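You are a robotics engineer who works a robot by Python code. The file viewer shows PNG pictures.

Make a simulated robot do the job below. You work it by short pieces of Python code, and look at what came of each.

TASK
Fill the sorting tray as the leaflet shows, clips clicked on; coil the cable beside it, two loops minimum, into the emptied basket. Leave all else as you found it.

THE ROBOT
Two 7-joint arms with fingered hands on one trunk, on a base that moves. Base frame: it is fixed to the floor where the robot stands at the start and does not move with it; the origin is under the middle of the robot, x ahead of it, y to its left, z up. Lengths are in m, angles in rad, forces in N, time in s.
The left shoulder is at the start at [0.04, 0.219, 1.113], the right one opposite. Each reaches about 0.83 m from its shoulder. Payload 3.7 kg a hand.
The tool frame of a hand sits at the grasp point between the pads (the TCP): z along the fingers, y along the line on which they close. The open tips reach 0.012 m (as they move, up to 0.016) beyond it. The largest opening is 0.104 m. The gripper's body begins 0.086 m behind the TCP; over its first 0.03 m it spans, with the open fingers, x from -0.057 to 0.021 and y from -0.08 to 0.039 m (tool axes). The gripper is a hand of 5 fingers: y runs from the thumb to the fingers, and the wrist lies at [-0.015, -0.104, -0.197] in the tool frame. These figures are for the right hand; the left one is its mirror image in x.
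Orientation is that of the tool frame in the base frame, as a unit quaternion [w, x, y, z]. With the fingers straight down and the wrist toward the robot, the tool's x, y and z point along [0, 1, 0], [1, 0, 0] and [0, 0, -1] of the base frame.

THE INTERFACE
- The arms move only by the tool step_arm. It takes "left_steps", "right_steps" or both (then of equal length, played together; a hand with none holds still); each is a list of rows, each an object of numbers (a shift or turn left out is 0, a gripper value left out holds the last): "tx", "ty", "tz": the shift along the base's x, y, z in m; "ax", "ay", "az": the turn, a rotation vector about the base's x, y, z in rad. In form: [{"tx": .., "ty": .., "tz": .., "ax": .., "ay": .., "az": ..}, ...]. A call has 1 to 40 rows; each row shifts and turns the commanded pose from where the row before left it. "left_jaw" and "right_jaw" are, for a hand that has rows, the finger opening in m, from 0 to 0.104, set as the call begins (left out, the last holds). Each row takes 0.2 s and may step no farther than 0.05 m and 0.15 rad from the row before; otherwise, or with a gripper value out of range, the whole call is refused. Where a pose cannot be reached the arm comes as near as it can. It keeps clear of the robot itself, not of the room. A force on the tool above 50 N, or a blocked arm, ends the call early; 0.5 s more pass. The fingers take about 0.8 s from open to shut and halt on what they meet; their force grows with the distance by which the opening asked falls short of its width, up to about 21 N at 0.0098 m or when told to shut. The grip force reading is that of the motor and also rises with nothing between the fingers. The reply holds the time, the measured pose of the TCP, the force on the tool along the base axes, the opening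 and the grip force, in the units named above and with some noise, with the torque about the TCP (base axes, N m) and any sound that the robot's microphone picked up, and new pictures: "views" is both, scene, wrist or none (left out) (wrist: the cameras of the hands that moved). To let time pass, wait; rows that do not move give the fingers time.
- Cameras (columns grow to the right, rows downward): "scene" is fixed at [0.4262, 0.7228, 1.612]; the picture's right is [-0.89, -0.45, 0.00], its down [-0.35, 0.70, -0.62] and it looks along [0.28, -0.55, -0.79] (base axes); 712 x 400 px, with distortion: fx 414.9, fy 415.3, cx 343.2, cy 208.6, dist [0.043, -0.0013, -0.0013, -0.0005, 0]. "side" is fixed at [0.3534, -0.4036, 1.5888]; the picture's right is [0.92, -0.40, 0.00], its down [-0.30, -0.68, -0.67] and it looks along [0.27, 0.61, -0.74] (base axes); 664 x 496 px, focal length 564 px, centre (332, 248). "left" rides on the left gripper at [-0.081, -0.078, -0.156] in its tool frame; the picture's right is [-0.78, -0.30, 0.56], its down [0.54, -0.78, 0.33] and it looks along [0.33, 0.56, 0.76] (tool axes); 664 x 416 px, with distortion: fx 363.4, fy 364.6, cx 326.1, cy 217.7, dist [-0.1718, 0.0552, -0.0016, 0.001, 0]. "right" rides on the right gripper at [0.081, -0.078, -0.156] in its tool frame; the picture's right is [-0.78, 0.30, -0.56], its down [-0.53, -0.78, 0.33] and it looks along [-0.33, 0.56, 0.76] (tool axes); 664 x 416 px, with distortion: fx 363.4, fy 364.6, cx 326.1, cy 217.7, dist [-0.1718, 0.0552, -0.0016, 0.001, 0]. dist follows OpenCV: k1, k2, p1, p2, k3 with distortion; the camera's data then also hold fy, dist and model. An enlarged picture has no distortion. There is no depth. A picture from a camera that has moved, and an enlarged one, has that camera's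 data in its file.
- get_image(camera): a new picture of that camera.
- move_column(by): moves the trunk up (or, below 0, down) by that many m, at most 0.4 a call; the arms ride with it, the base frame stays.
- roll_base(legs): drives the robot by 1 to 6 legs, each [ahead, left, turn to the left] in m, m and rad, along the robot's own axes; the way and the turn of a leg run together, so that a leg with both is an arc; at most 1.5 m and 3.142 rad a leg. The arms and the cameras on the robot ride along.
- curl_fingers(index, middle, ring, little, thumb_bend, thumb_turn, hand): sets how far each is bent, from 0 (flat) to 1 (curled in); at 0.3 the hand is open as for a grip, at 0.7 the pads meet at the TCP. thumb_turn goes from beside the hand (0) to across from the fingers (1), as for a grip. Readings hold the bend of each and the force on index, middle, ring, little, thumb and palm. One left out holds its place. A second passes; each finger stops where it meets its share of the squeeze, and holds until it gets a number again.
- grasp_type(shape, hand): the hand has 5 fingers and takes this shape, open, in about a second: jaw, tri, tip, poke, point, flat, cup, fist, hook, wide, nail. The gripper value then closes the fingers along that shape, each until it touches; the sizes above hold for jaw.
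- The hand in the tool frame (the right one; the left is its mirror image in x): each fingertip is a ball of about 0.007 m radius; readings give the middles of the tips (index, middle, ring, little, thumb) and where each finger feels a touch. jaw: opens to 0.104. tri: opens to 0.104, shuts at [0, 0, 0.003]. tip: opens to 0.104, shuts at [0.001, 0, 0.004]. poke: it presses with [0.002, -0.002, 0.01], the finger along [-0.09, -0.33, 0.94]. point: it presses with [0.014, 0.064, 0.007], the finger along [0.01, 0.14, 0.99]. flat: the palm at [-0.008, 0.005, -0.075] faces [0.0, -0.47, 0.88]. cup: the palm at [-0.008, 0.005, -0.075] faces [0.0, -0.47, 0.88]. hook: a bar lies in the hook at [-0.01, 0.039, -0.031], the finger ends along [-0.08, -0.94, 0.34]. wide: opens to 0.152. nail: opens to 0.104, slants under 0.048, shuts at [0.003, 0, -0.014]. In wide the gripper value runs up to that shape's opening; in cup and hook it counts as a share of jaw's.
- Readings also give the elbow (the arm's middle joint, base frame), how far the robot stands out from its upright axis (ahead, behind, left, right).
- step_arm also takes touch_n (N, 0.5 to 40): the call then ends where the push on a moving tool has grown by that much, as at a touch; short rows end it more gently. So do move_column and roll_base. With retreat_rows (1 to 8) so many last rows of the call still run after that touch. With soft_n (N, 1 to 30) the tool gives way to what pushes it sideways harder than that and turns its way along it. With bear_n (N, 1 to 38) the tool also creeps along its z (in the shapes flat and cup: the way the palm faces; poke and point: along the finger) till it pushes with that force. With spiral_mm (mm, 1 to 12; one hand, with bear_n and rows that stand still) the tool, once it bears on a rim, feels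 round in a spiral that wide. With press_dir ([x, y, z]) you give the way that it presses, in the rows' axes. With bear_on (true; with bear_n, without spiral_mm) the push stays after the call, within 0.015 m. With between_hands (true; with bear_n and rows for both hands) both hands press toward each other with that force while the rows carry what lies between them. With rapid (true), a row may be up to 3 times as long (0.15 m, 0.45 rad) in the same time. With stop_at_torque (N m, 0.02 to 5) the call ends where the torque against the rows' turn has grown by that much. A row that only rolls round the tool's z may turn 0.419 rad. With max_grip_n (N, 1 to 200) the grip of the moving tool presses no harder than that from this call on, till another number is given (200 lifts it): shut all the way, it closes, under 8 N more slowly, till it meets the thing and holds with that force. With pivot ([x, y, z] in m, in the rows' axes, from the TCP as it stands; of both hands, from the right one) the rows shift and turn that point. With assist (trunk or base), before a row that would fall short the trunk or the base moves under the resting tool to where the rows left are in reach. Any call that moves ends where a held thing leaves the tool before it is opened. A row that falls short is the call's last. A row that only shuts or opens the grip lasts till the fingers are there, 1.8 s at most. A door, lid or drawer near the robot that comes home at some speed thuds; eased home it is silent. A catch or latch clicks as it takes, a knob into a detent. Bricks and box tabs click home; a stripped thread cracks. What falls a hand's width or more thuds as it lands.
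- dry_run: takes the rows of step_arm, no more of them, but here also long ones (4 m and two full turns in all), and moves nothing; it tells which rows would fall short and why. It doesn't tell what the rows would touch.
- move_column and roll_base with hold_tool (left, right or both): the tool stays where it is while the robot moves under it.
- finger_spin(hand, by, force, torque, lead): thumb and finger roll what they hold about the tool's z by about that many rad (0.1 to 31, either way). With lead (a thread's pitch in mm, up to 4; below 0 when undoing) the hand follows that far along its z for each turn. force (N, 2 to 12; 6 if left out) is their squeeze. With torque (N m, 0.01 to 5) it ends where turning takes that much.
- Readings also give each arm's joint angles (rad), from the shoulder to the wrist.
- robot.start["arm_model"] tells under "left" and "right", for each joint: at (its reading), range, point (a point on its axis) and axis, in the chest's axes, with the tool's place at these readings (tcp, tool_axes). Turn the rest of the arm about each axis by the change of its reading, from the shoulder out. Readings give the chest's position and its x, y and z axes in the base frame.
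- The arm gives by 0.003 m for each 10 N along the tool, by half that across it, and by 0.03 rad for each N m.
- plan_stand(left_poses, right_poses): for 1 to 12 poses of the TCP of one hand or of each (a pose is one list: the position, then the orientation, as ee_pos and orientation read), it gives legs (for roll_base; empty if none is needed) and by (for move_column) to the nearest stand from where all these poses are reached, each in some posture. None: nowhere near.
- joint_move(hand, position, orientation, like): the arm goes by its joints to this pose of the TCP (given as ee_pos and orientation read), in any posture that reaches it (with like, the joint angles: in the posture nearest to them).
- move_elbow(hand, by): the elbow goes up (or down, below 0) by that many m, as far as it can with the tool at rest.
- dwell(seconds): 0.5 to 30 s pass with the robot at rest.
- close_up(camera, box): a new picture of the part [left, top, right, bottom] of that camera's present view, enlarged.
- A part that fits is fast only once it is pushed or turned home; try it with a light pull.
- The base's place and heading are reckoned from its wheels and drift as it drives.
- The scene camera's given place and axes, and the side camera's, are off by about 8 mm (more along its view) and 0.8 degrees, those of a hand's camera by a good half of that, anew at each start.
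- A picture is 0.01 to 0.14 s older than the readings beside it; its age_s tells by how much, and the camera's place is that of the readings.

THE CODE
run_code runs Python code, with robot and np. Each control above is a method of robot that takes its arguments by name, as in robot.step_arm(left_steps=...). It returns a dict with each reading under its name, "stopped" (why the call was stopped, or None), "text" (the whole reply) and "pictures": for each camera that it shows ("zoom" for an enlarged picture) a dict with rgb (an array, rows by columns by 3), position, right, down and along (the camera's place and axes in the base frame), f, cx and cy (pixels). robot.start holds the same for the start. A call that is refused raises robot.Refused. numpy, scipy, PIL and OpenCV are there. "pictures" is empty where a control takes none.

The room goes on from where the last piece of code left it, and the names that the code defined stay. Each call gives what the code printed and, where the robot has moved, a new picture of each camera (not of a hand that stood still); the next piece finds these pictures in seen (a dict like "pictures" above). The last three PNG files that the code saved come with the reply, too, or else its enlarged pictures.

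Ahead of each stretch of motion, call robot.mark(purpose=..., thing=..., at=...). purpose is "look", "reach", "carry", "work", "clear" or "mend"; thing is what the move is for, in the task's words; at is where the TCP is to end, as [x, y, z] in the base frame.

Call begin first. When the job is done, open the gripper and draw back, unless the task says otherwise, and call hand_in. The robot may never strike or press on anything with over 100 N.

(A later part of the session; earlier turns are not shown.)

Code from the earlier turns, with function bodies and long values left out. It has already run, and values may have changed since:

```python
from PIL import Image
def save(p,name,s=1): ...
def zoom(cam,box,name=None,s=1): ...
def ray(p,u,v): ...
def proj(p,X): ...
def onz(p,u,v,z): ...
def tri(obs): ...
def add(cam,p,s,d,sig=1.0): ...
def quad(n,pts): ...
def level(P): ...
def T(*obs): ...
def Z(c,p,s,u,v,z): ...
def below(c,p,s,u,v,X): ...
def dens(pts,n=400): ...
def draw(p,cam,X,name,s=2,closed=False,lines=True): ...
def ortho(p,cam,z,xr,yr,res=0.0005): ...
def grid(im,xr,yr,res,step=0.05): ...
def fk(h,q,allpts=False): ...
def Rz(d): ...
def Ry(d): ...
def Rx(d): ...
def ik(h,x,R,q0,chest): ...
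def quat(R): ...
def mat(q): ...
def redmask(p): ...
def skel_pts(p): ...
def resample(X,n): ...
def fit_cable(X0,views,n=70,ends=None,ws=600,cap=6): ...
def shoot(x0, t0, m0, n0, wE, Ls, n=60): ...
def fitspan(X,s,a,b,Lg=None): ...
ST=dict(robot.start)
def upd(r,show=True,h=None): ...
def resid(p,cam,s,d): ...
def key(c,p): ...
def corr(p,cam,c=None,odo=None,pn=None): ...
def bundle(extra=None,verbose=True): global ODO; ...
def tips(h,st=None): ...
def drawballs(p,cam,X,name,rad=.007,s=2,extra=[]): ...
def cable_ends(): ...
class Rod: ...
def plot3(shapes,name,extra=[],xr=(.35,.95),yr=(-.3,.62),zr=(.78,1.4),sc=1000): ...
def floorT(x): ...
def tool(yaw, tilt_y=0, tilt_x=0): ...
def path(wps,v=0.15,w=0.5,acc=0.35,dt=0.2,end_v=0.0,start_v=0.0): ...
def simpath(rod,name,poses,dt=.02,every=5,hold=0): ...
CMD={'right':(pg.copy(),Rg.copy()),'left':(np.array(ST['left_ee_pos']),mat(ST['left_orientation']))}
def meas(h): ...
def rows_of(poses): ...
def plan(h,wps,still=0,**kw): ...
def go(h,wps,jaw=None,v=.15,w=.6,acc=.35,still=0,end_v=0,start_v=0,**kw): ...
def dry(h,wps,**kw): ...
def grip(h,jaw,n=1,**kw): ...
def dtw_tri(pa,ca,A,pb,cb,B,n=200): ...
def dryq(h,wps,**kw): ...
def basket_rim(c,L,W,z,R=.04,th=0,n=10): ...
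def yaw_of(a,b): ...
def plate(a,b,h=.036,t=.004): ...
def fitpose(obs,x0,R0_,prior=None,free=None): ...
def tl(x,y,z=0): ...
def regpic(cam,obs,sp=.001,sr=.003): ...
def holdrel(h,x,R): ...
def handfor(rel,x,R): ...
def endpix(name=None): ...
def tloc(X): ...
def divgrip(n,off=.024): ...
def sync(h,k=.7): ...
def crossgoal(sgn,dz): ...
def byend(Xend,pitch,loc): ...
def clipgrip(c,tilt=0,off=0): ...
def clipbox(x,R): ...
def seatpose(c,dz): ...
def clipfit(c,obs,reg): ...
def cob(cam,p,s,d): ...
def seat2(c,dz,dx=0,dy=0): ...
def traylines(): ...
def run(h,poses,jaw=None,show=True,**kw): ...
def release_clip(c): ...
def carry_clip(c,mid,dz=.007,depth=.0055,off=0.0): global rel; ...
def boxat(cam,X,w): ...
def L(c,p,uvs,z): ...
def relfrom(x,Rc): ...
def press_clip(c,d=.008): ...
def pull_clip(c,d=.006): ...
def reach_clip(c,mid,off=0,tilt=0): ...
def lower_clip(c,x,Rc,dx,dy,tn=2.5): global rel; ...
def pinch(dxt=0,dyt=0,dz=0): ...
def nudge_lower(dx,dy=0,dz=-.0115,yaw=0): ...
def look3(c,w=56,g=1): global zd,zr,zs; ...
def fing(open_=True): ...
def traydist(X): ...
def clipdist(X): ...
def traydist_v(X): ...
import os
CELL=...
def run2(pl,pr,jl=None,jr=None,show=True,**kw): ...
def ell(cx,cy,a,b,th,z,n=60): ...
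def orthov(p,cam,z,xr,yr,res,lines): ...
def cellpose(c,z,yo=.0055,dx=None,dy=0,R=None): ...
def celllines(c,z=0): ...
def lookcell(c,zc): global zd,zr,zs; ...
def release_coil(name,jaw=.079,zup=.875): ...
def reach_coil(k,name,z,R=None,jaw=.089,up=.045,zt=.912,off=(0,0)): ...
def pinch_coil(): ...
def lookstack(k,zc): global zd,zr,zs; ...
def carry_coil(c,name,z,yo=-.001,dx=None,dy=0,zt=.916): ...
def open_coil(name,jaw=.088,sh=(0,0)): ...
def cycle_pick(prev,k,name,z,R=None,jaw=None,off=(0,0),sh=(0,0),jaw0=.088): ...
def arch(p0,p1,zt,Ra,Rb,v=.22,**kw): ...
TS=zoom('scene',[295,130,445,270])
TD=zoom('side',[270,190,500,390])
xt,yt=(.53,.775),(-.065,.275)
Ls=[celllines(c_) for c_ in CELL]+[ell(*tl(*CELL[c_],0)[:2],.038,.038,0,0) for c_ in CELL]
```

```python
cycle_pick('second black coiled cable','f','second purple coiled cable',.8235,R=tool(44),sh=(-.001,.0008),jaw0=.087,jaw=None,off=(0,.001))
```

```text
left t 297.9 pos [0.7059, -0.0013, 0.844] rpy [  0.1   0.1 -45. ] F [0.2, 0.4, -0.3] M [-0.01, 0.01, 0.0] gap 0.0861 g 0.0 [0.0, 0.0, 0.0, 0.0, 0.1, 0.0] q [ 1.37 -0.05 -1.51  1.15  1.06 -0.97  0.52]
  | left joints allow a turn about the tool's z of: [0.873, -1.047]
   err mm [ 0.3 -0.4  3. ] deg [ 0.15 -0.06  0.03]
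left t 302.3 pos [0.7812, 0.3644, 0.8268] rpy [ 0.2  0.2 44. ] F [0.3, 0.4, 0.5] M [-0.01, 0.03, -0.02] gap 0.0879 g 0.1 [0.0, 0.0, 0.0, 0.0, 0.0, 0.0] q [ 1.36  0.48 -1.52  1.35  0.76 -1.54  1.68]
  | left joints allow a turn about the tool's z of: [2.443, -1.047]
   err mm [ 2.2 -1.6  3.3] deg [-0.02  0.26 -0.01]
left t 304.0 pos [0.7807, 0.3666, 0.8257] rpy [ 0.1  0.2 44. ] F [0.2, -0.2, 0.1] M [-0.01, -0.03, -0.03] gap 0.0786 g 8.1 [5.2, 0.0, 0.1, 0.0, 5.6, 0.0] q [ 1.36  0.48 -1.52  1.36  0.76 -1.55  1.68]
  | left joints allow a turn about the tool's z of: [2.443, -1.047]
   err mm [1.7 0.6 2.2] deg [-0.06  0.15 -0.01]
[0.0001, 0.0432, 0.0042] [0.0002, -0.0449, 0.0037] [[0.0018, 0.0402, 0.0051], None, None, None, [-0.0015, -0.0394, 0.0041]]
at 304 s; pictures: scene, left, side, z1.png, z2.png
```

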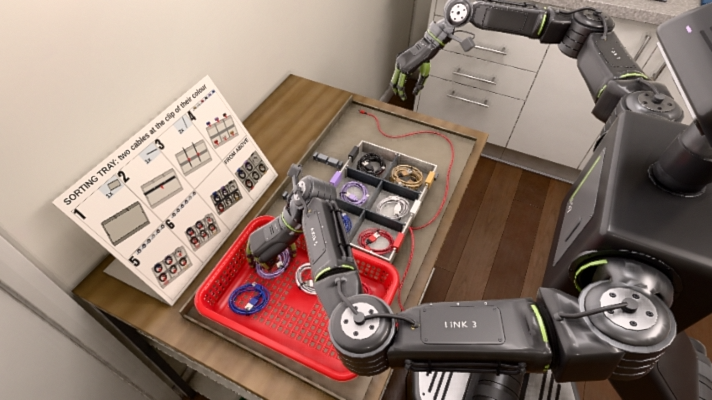

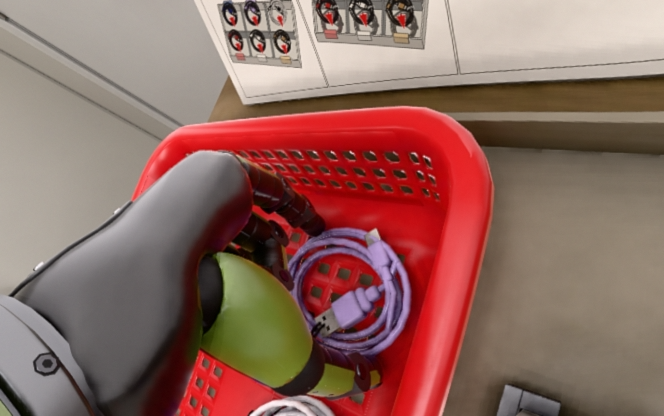

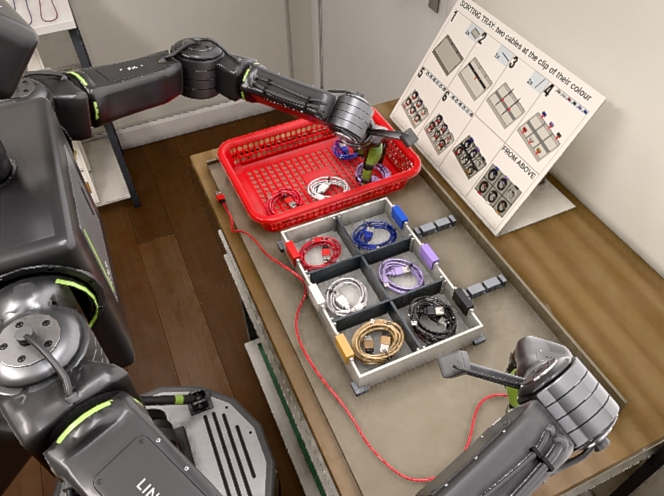

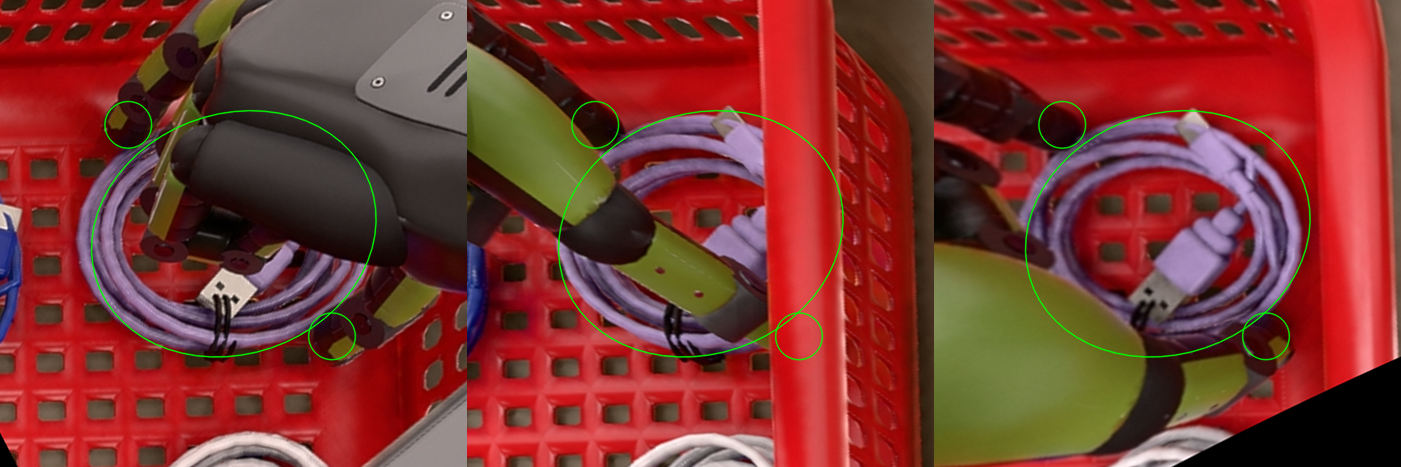

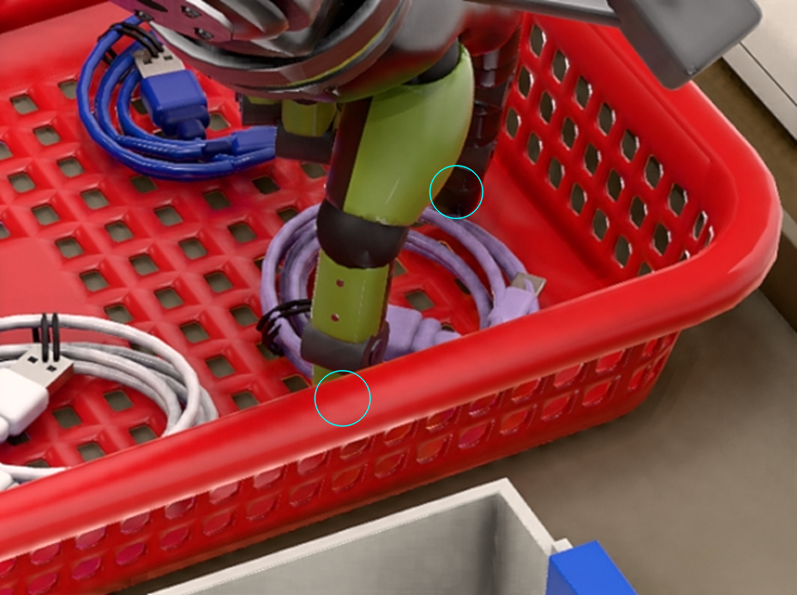

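```python
r=carry_coil('purple','second purple coiled cable',.8385,yo=-.0005,dx=-.0025,dy=-.001,zt=.914)
lookcell('purple',.833); os.remove('z3.png')
```

```text
left t 308.5 pos [0.7031, 0.1044, 0.841] rpy [  0.2   0.2 -45.1] F [0.0, -0.6, -0.6] M [0.0, 0.0, 0.0] gap 0.0745 g 7.8 [5.9, 0.1, 0.1, 0.0, 6.0, 0.0] q [ 1.38  0.28 -1.53  1.47  1.09 -0.96  0.51]
  | left joints allow a turn about the tool's z of: [1.396, -2.094]
   err mm [ 1.2 -0.4  2.5] deg [ 0.26 -0.02 -0.08]
[-0.0002, 0.0434, 0.0035] [-0.0003, -0.0438, 0.0025]
at 308 s; pictures: scene, left, side, z1.png, z2.png
```

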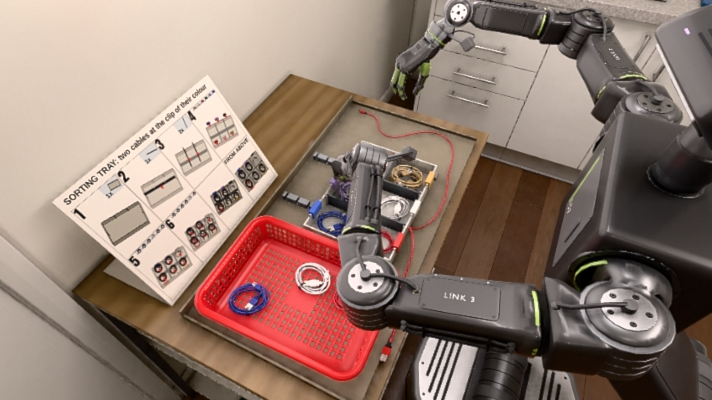

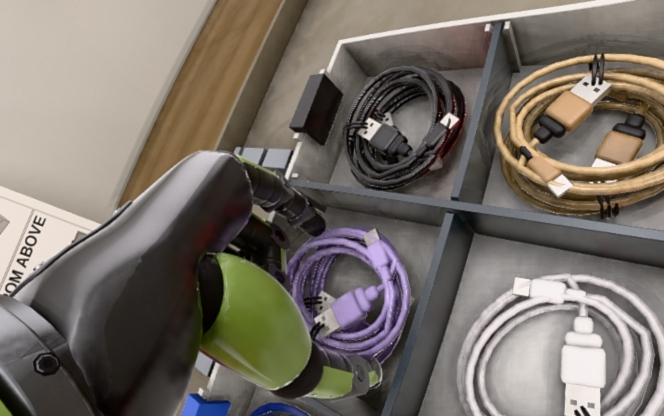

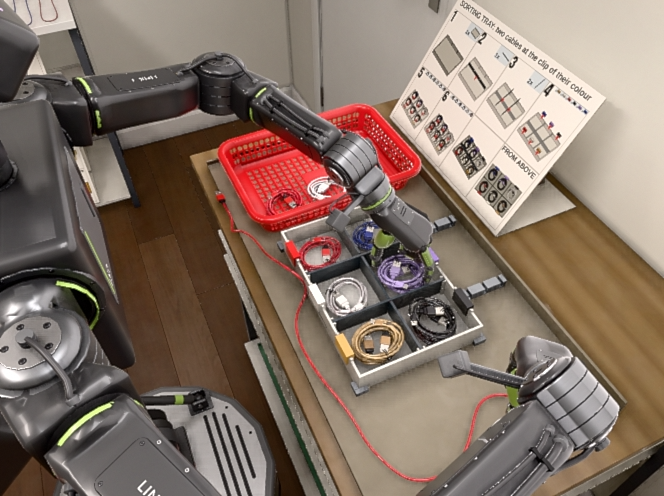

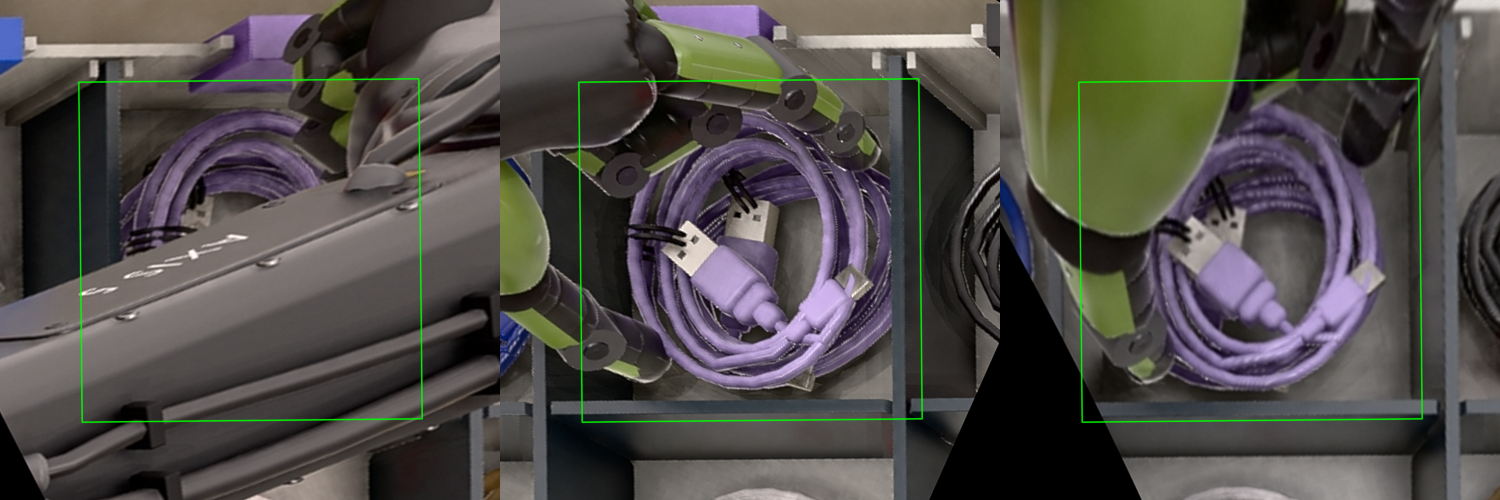

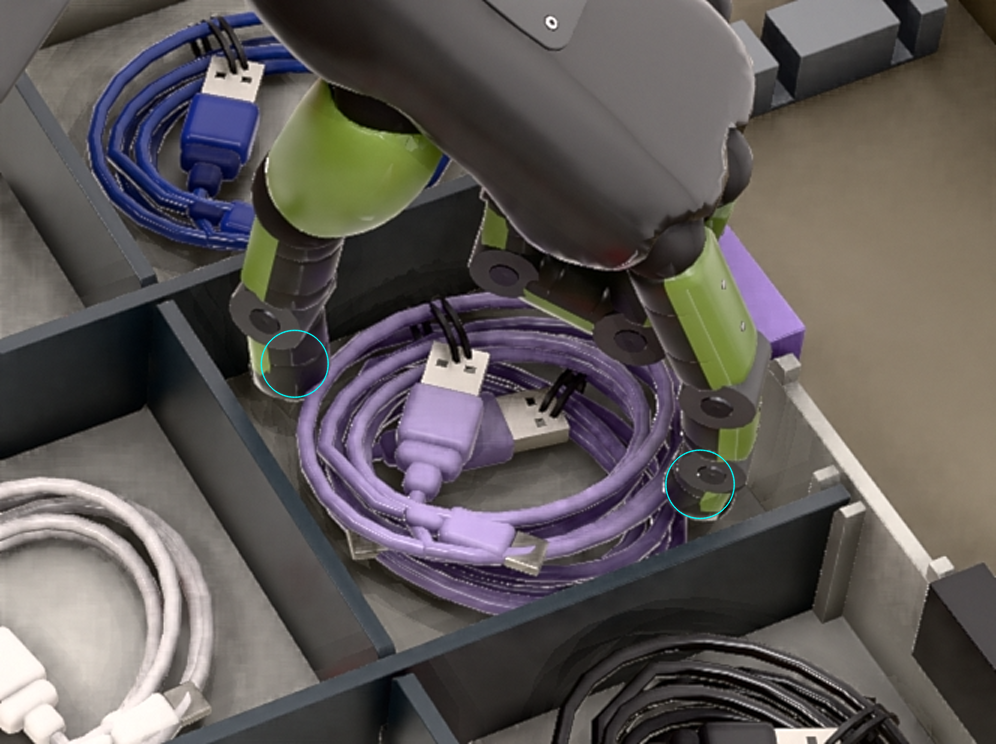

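```python
cycle_pick('second purple coiled cable','c','second blue coiled cable',.8225,sh=(.0005,0),jaw0=.088,jaw=None,off=(-.0005,0))
```

```text
left t 310.0 pos [0.7027, 0.1038, 0.8429] rpy [  0.2   0.2 -45.1] F [0.1, 0.5, 0.0] M [-0.01, 0.0, -0.01] gap 0.0881 g 0.1 [0.0, 0.1, 0.1, 0.0, 0.1, 0.0] q [ 1.39  0.28 -1.53  1.47  1.1  -0.96  0.51]
  | left joints allow a turn about the tool's z of: [1.396, -2.094]
   err mm [ 0.3 -1.   2.4] deg [ 0.26 -0.02 -0.08]
left t 314.5 pos [0.775, 0.4678, 0.826] rpy [  0.2   0.2 -45.1] F [0.4, -0.6, 0.0] M [0.02, 0.01, 0.01] gap 0.0881 g 0.1 [0.0, 0.0, 0.1, 0.0, 0.0, 0.0] q [ 1.24  0.84 -1.27  1.14  1.71 -0.97 -0.64]
  | left joints allow a turn about the tool's z of: [0.698, -2.793]
   err mm [1.  1.3 3.5] deg [ 0.26 -0.02 -0.08]
left t 316.6 pos [0.775, 0.4677, 0.8261] rpy [  0.2   0.2 -45.1] F [0.6, 0.0, -0.4] M [-0.03, -0.03, 0.01] gap 0.0653 g 8.0 [7.5, 0.0, 0.0, 0.0, 7.6, 0.0] q [ 1.24  0.84 -1.27  1.14  1.71 -0.97 -0.64]
  | left joints allow a turn about the tool's z of: [0.698, -2.793]
   err mm [1.  1.2 3.6] deg [ 0.26 -0.02 -0.08]
[-0.0007, 0.0397, 0.0039] [0.0001, -0.0404, 0.0031] [[-0.0016, 0.0341, 0.0038], None, None, None, [0.0017, -0.0338, 0.003]]
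at 317 s; pictures: scene, left, side, z1.png, z2.png
```

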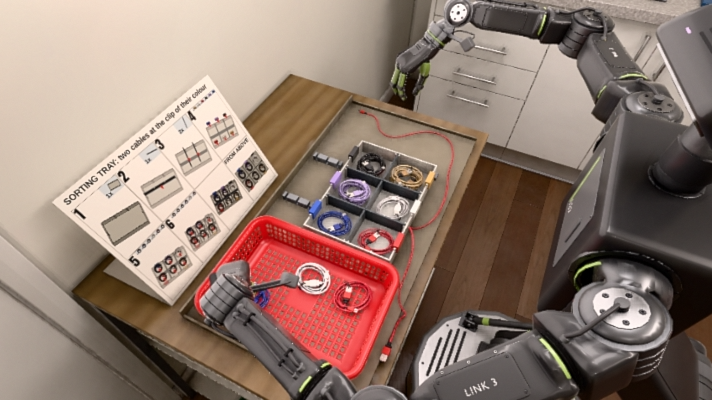

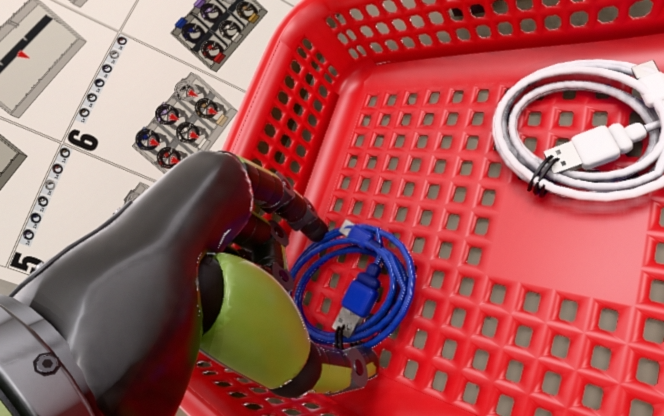

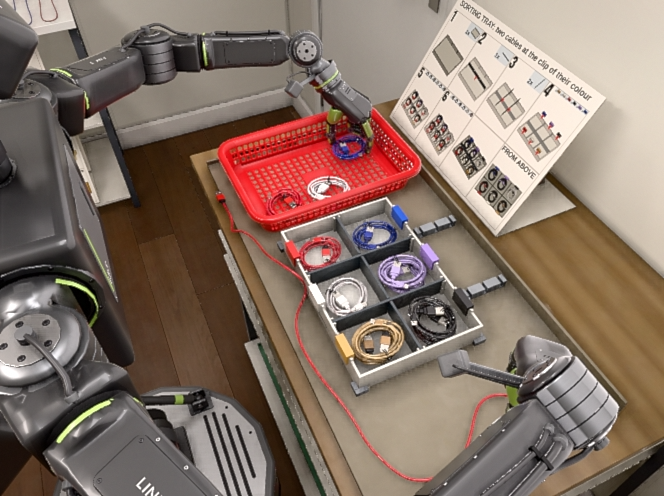

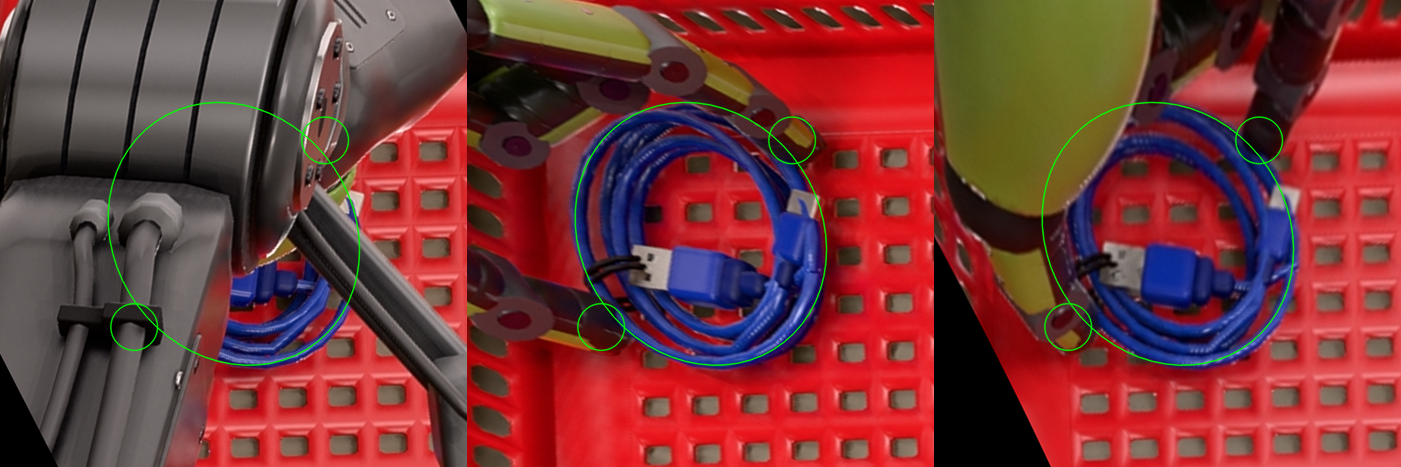

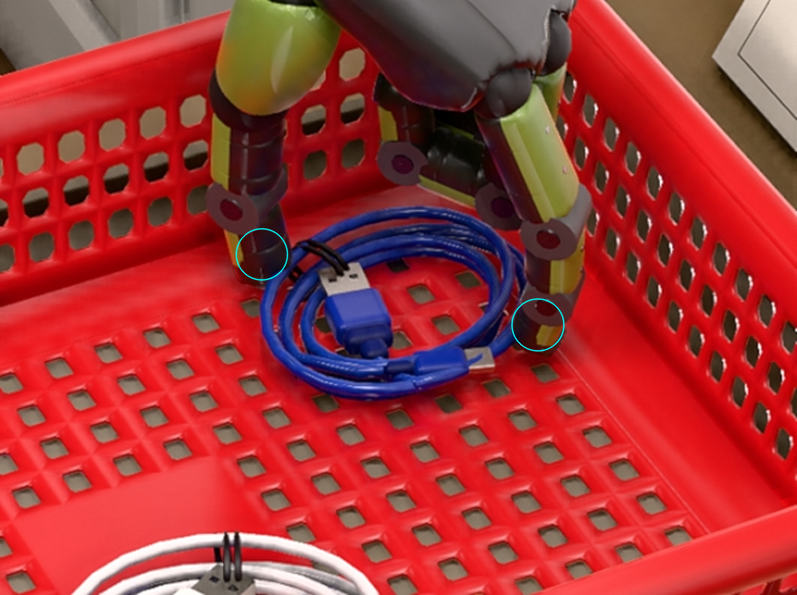

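```python
r=carry_coil('blue','second blue coiled cable',.838,yo=-.0005,dx=.0008,dy=0,zt=.912)
lookcell('blue',.833); os.remove('z3.png')
```

```text
left t 320.5 pos [0.704, 0.2114, 0.8405] rpy [ -0.   -0.1 -45.1] F [-0.3, -0.1, -0.1] M [-0.02, 0.0, -0.01] gap 0.0652 g 7.8 [7.4, 0.0, 0.1, 0.0, 7.3, 0.0] q [ 1.35  0.57 -1.49  1.63  1.18 -0.92  0.34]
  | left joints allow a turn about the tool's z of: [1.745, -2.967]
   err mm [-0.1  0.   2.5] deg [-0.11 -0.04 -0.08]
[-0.0007, 0.0397, 0.0039] [0.0001, -0.0404, 0.0031]
at 321 s; pictures: scene, left, side, z1.png, z2.png
```

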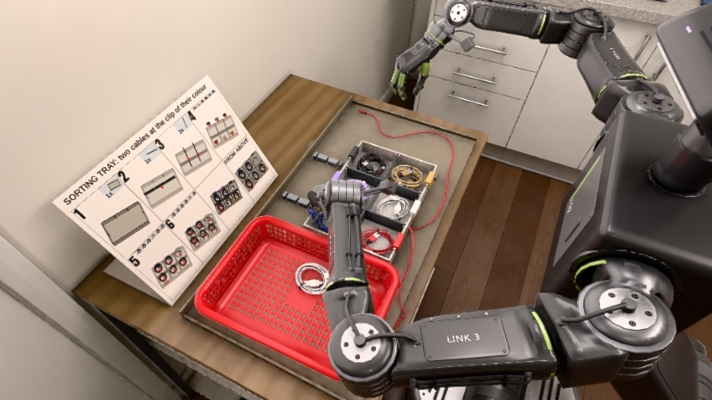

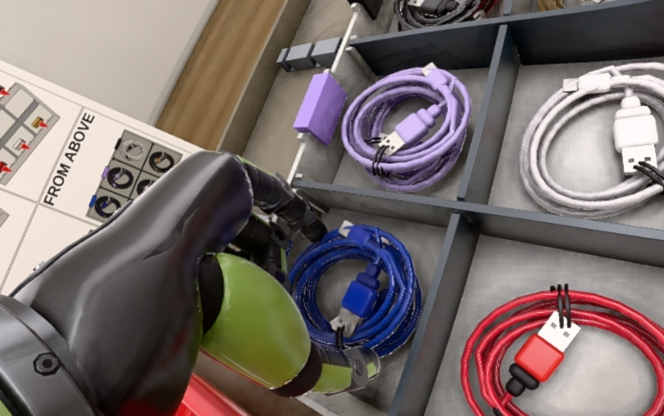

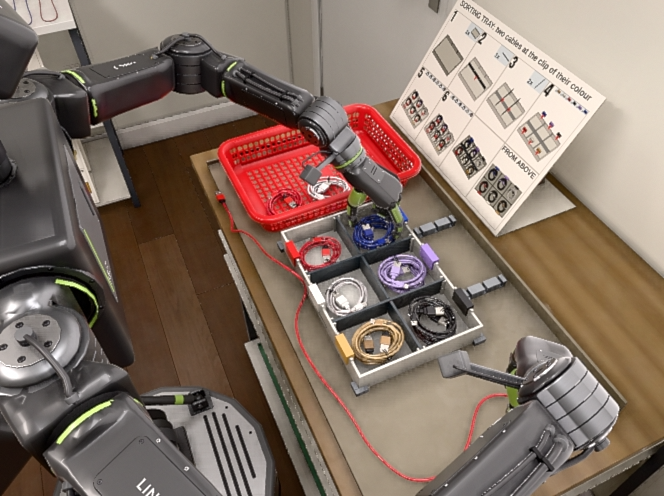

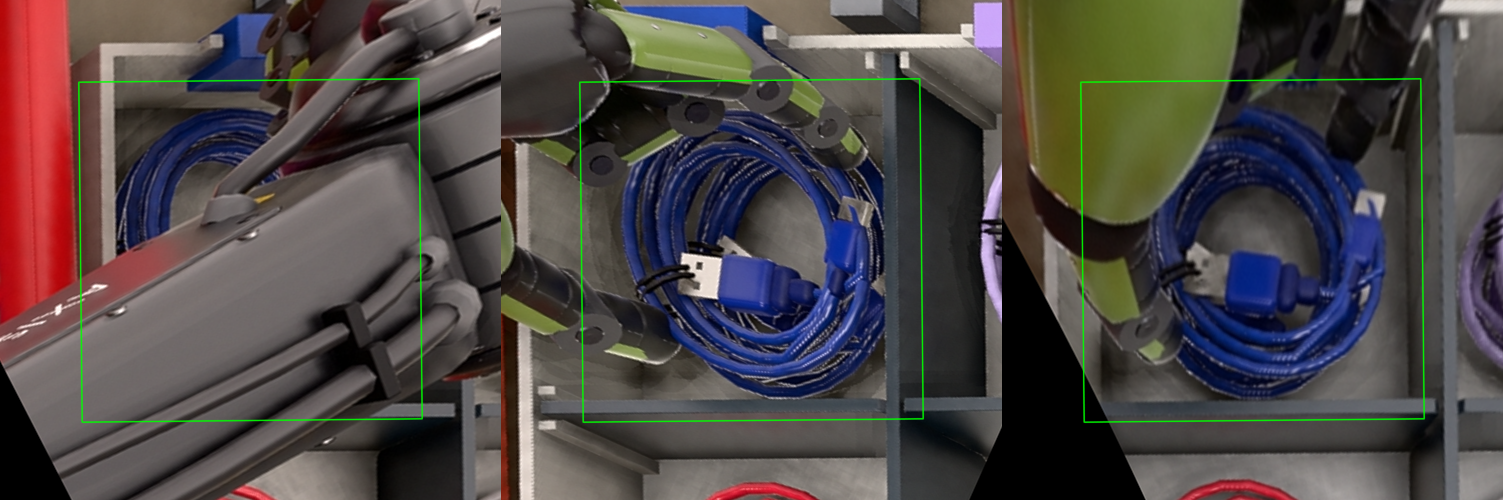

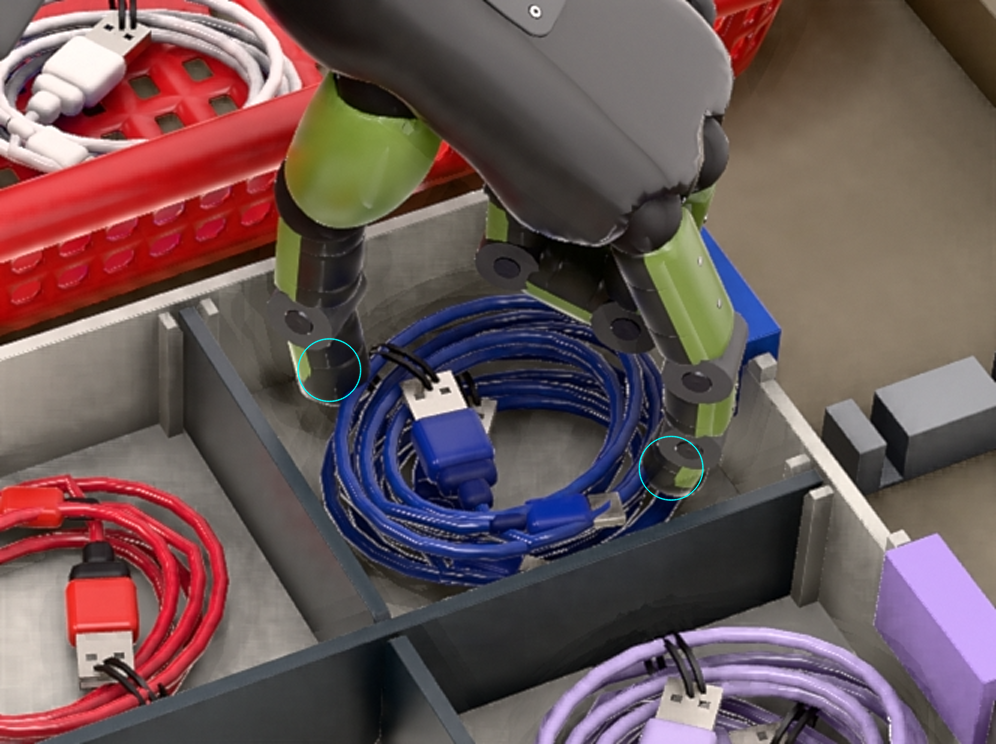

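```python
cycle_pick('second blue coiled cable','e','second white coiled cable',.8225,R=tool(-37),sh=(0,0),jaw0=.084,jaw=.094,off=(0.0005,0))
```

```text
left t 322.0 pos [0.7039, 0.2109, 0.8432] rpy [ -0.   -0.1 -45.1] F [0.3, 0.3, 0.6] M [0.01, -0.02, 0.0] gap 0.0858 g 0.2 [0.1, 0.0, 0.0, 0.0, 0.0, 0.0] q [ 1.35  0.57 -1.49  1.63  1.18 -0.92  0.34]
  | left joints allow a turn about the tool's z of: [1.745, -2.967]
   err mm [-0.2 -0.5  3.2] deg [-0.11 -0.04 -0.08]
left t 325.1 pos [0.6796, 0.3626, 0.8255] rpy [  0.    0.  -37.1] F [0.1, -0.3, -0.9] M [-0.01, -0.01, -0.05] gap 0.0955 g 0.0 [0.0, 0.0, 0.0, 0.1, 0.0, 0.1] q [ 1.28  0.98 -1.47  1.81  1.23 -0.84  0.25]
  | left joints allow a turn about the tool's z of: [2.967, -2.793]
   err mm [ 1.1 -0.1  3. ] deg [ 0.    0.   -0.13]
left t 326.6 pos [0.6795, 0.3624, 0.8258] rpy [  0.    0.  -37.1] F [-1.0, 0.7, 0.9] M [-0.03, 0.02, 0.04] gap 0.0866 g 7.1 [4.9, 0.0, 0.0, 0.0, 4.9, 0.1] q [ 1.28  0.98 -1.47  1.81  1.23 -0.84  0.25]
  | left joints allow a turn about the tool's z of: [2.967, -2.793]
   err mm [ 1.  -0.3  3.3] deg [ 0.    0.   -0.13]
[-0.0005, 0.047, 0.0059] [0.0001, -0.0435, 0.0043] [[-0.0002, 0.0422, 0.0011], None, None, None, [-0.0016, -0.0387, 0.0043]]
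at 327 s; pictures: scene, left, side, z1.png, z2.png
```

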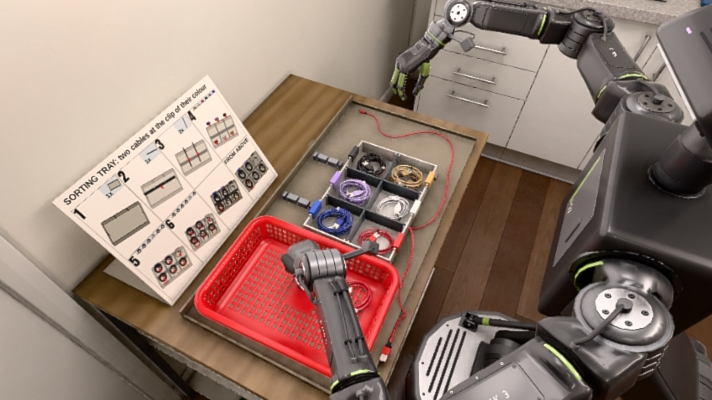

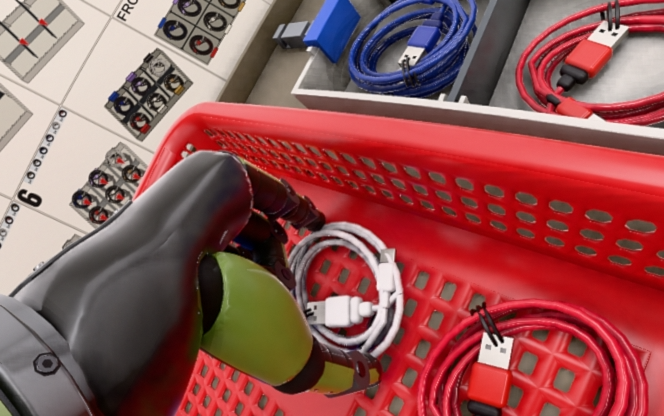

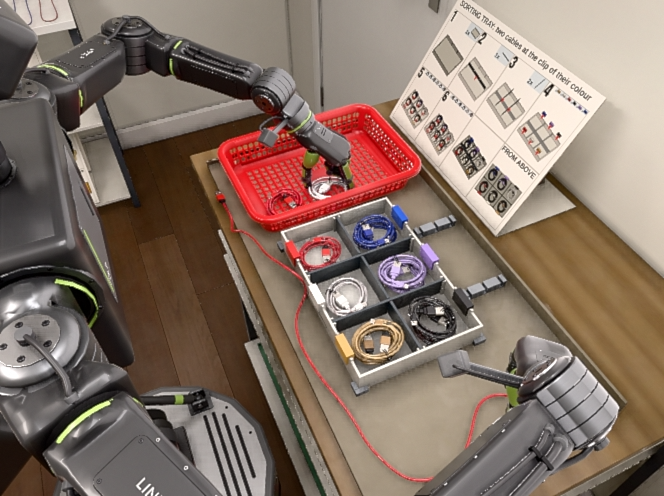

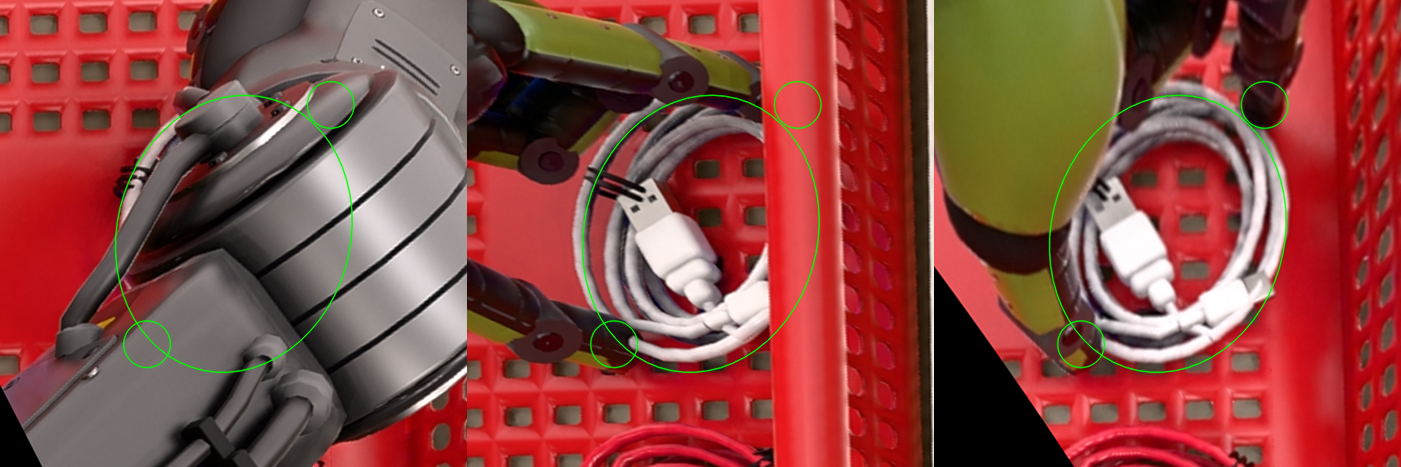

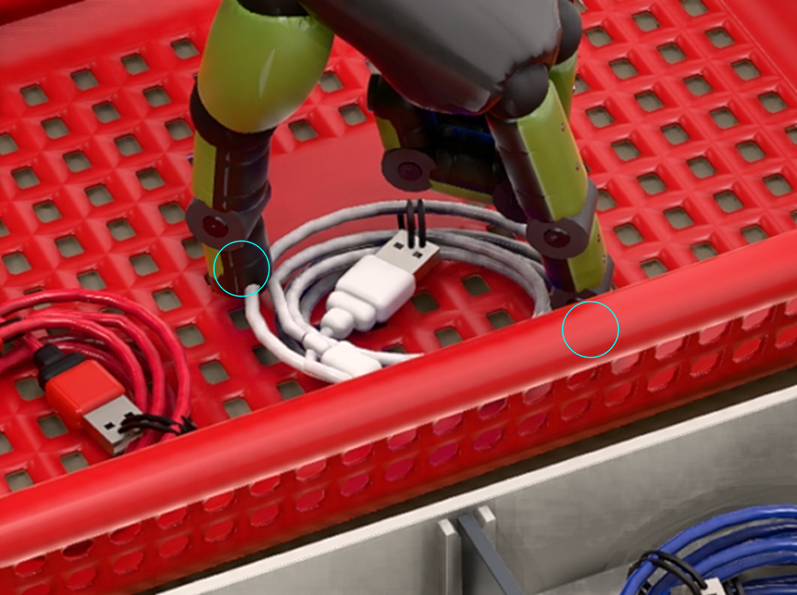

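```python
r=carry_coil('white','second white coiled cable',.8375,yo=.0005,dx=.001,dy=-.0005,zt=.914)
lookcell('white',.833); os.remove('z3.png')
```

```text
left t 330.3 pos [0.6007, 0.1027, 0.8393] rpy [ -0.1   0.1 -45.1] F [0.4, 0.3, 0.4] M [0.0, 0.02, 0.0] gap 0.0864 g 7.6 [4.5, 0.0, 0.0, 0.0, 4.4, 0.0] q [ 1.34  0.36 -1.55  1.89  0.87 -1.11  0.85]
  | left joints allow a turn about the tool's z of: [3.316, -2.443]
   err mm [ 1.4 -2.3  1.8] deg [ 0.06  0.15 -0.08]
[0.0001, 0.0472, 0.0053] [0.0002, -0.0435, 0.0037]
at 330 s; pictures: scene, left, side, z1.png, z2.png
```

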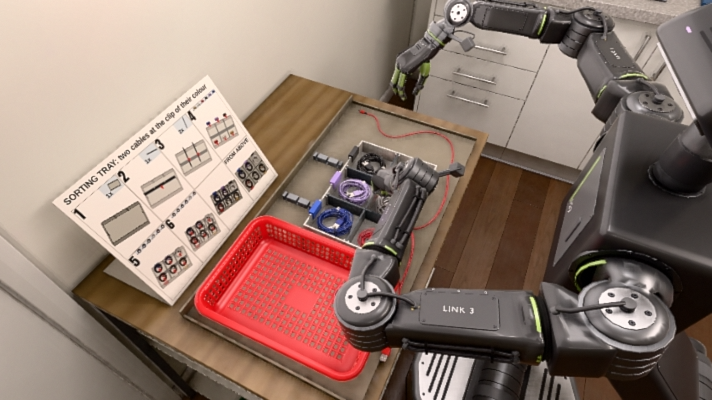

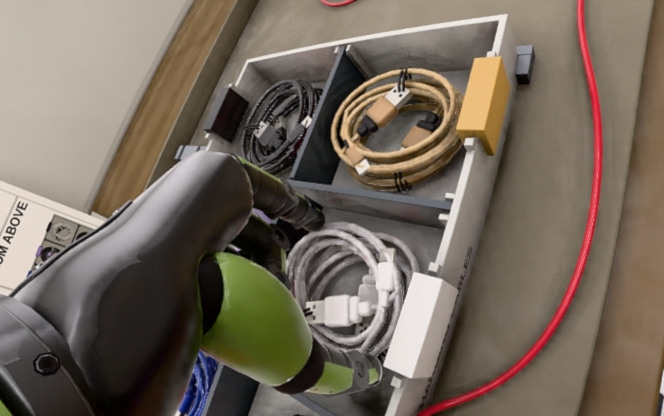

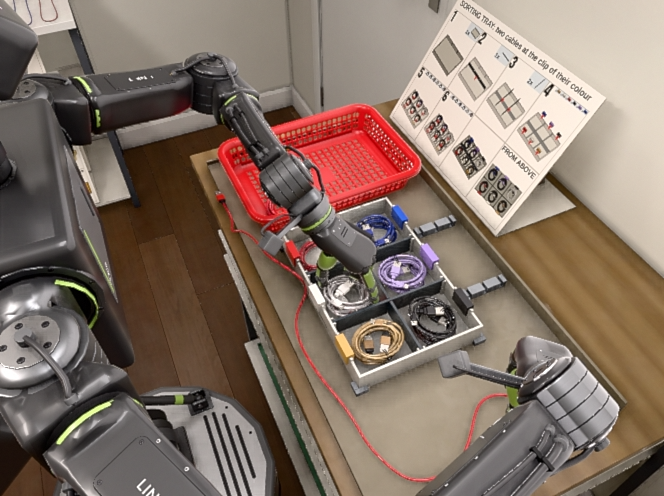

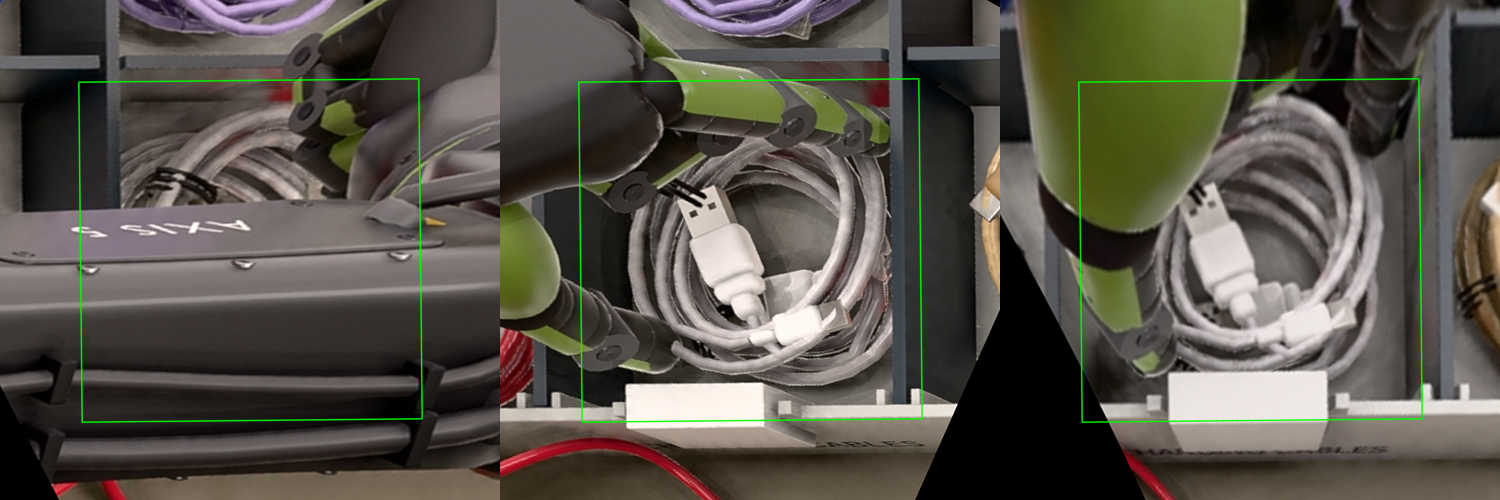

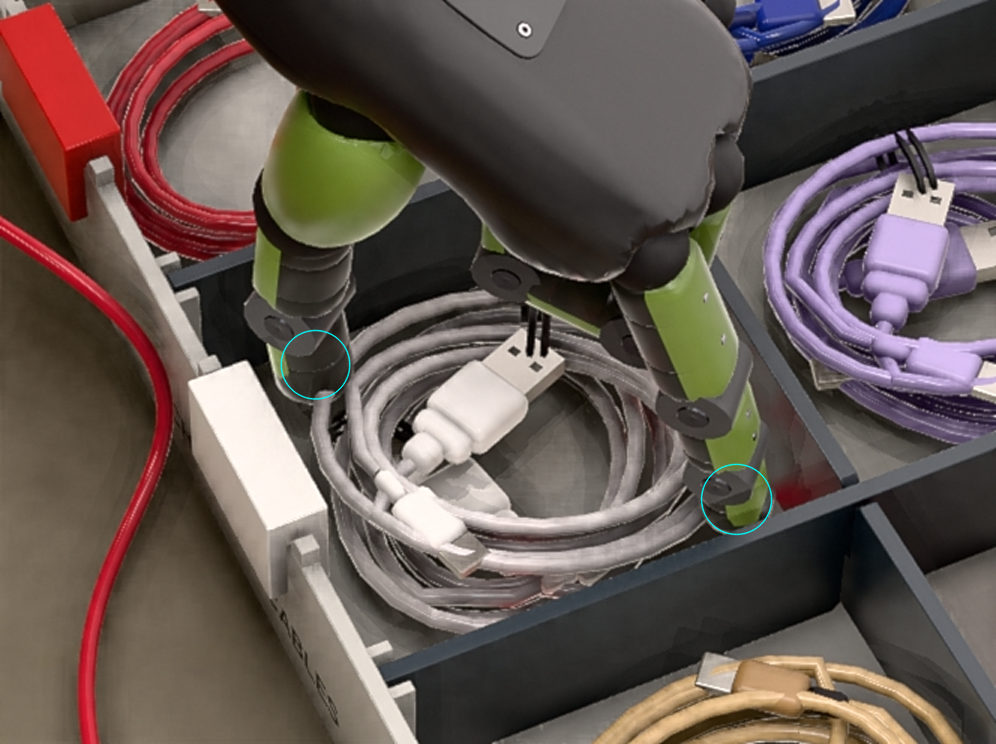

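```python
import inspect
ps=robot.get_image(camera='scene')['pictures']['scene']; pd=robot.get_image(camera='side')['pictures']['side']
Image.fromarray(ps['rgb']).resize((1424,800),Image.LANCZOS).save('z1.png'); Image.fromarray(pd['rgb']).resize((1328,992),Image.LANCZOS).save('z2.png')
print(CMD['left'][0], ST['left_opening'] if 'left_opening' in ST else None, [k for k in ST])
```

```text
[0.5993 0.105  0.8375] None ['stopped', 'text', 'clock', 'left_ee_pos', 'left_orientation', 'left_force', 'left_moment', 'left_finger_gap', 'left_grasp_force', 'left_shape', 'left_bend', 'left_finger forces', 'left_fingertips', 'left_joint angles', 'left_elbow', 'right_ee_pos', 'right_orientation', 'right_force', 'right_moment', 'right_finger_gap', 'right_grasp_force', 'right_shape', 'right_bend', 'right_finger forces', 'right_fingertips', 'right_joint angles', 'right_elbow', 'trunk travel left (down, up)', 'robot x, y, heading', 'stands out', 'chest position', 'chest axes', 'pictures', 'arm_model', "right joints allow a turn about the tool's z of", 'left_mean force', 'right_mean force', 'right_touch', 'stopped in row 4 (right hand)', 'stopped in row 9 (right hand)', 'stopped in row 8 (right hand)', 'stopped in row 6 (right hand)', 'stopped in row 5 (right hand)', 'heard', 'stopped in row 7 (right hand)', "left joints allow a turn about the tool's z of", 'left_touch']
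at 330 s; pictures: z1.png, z2.png
```

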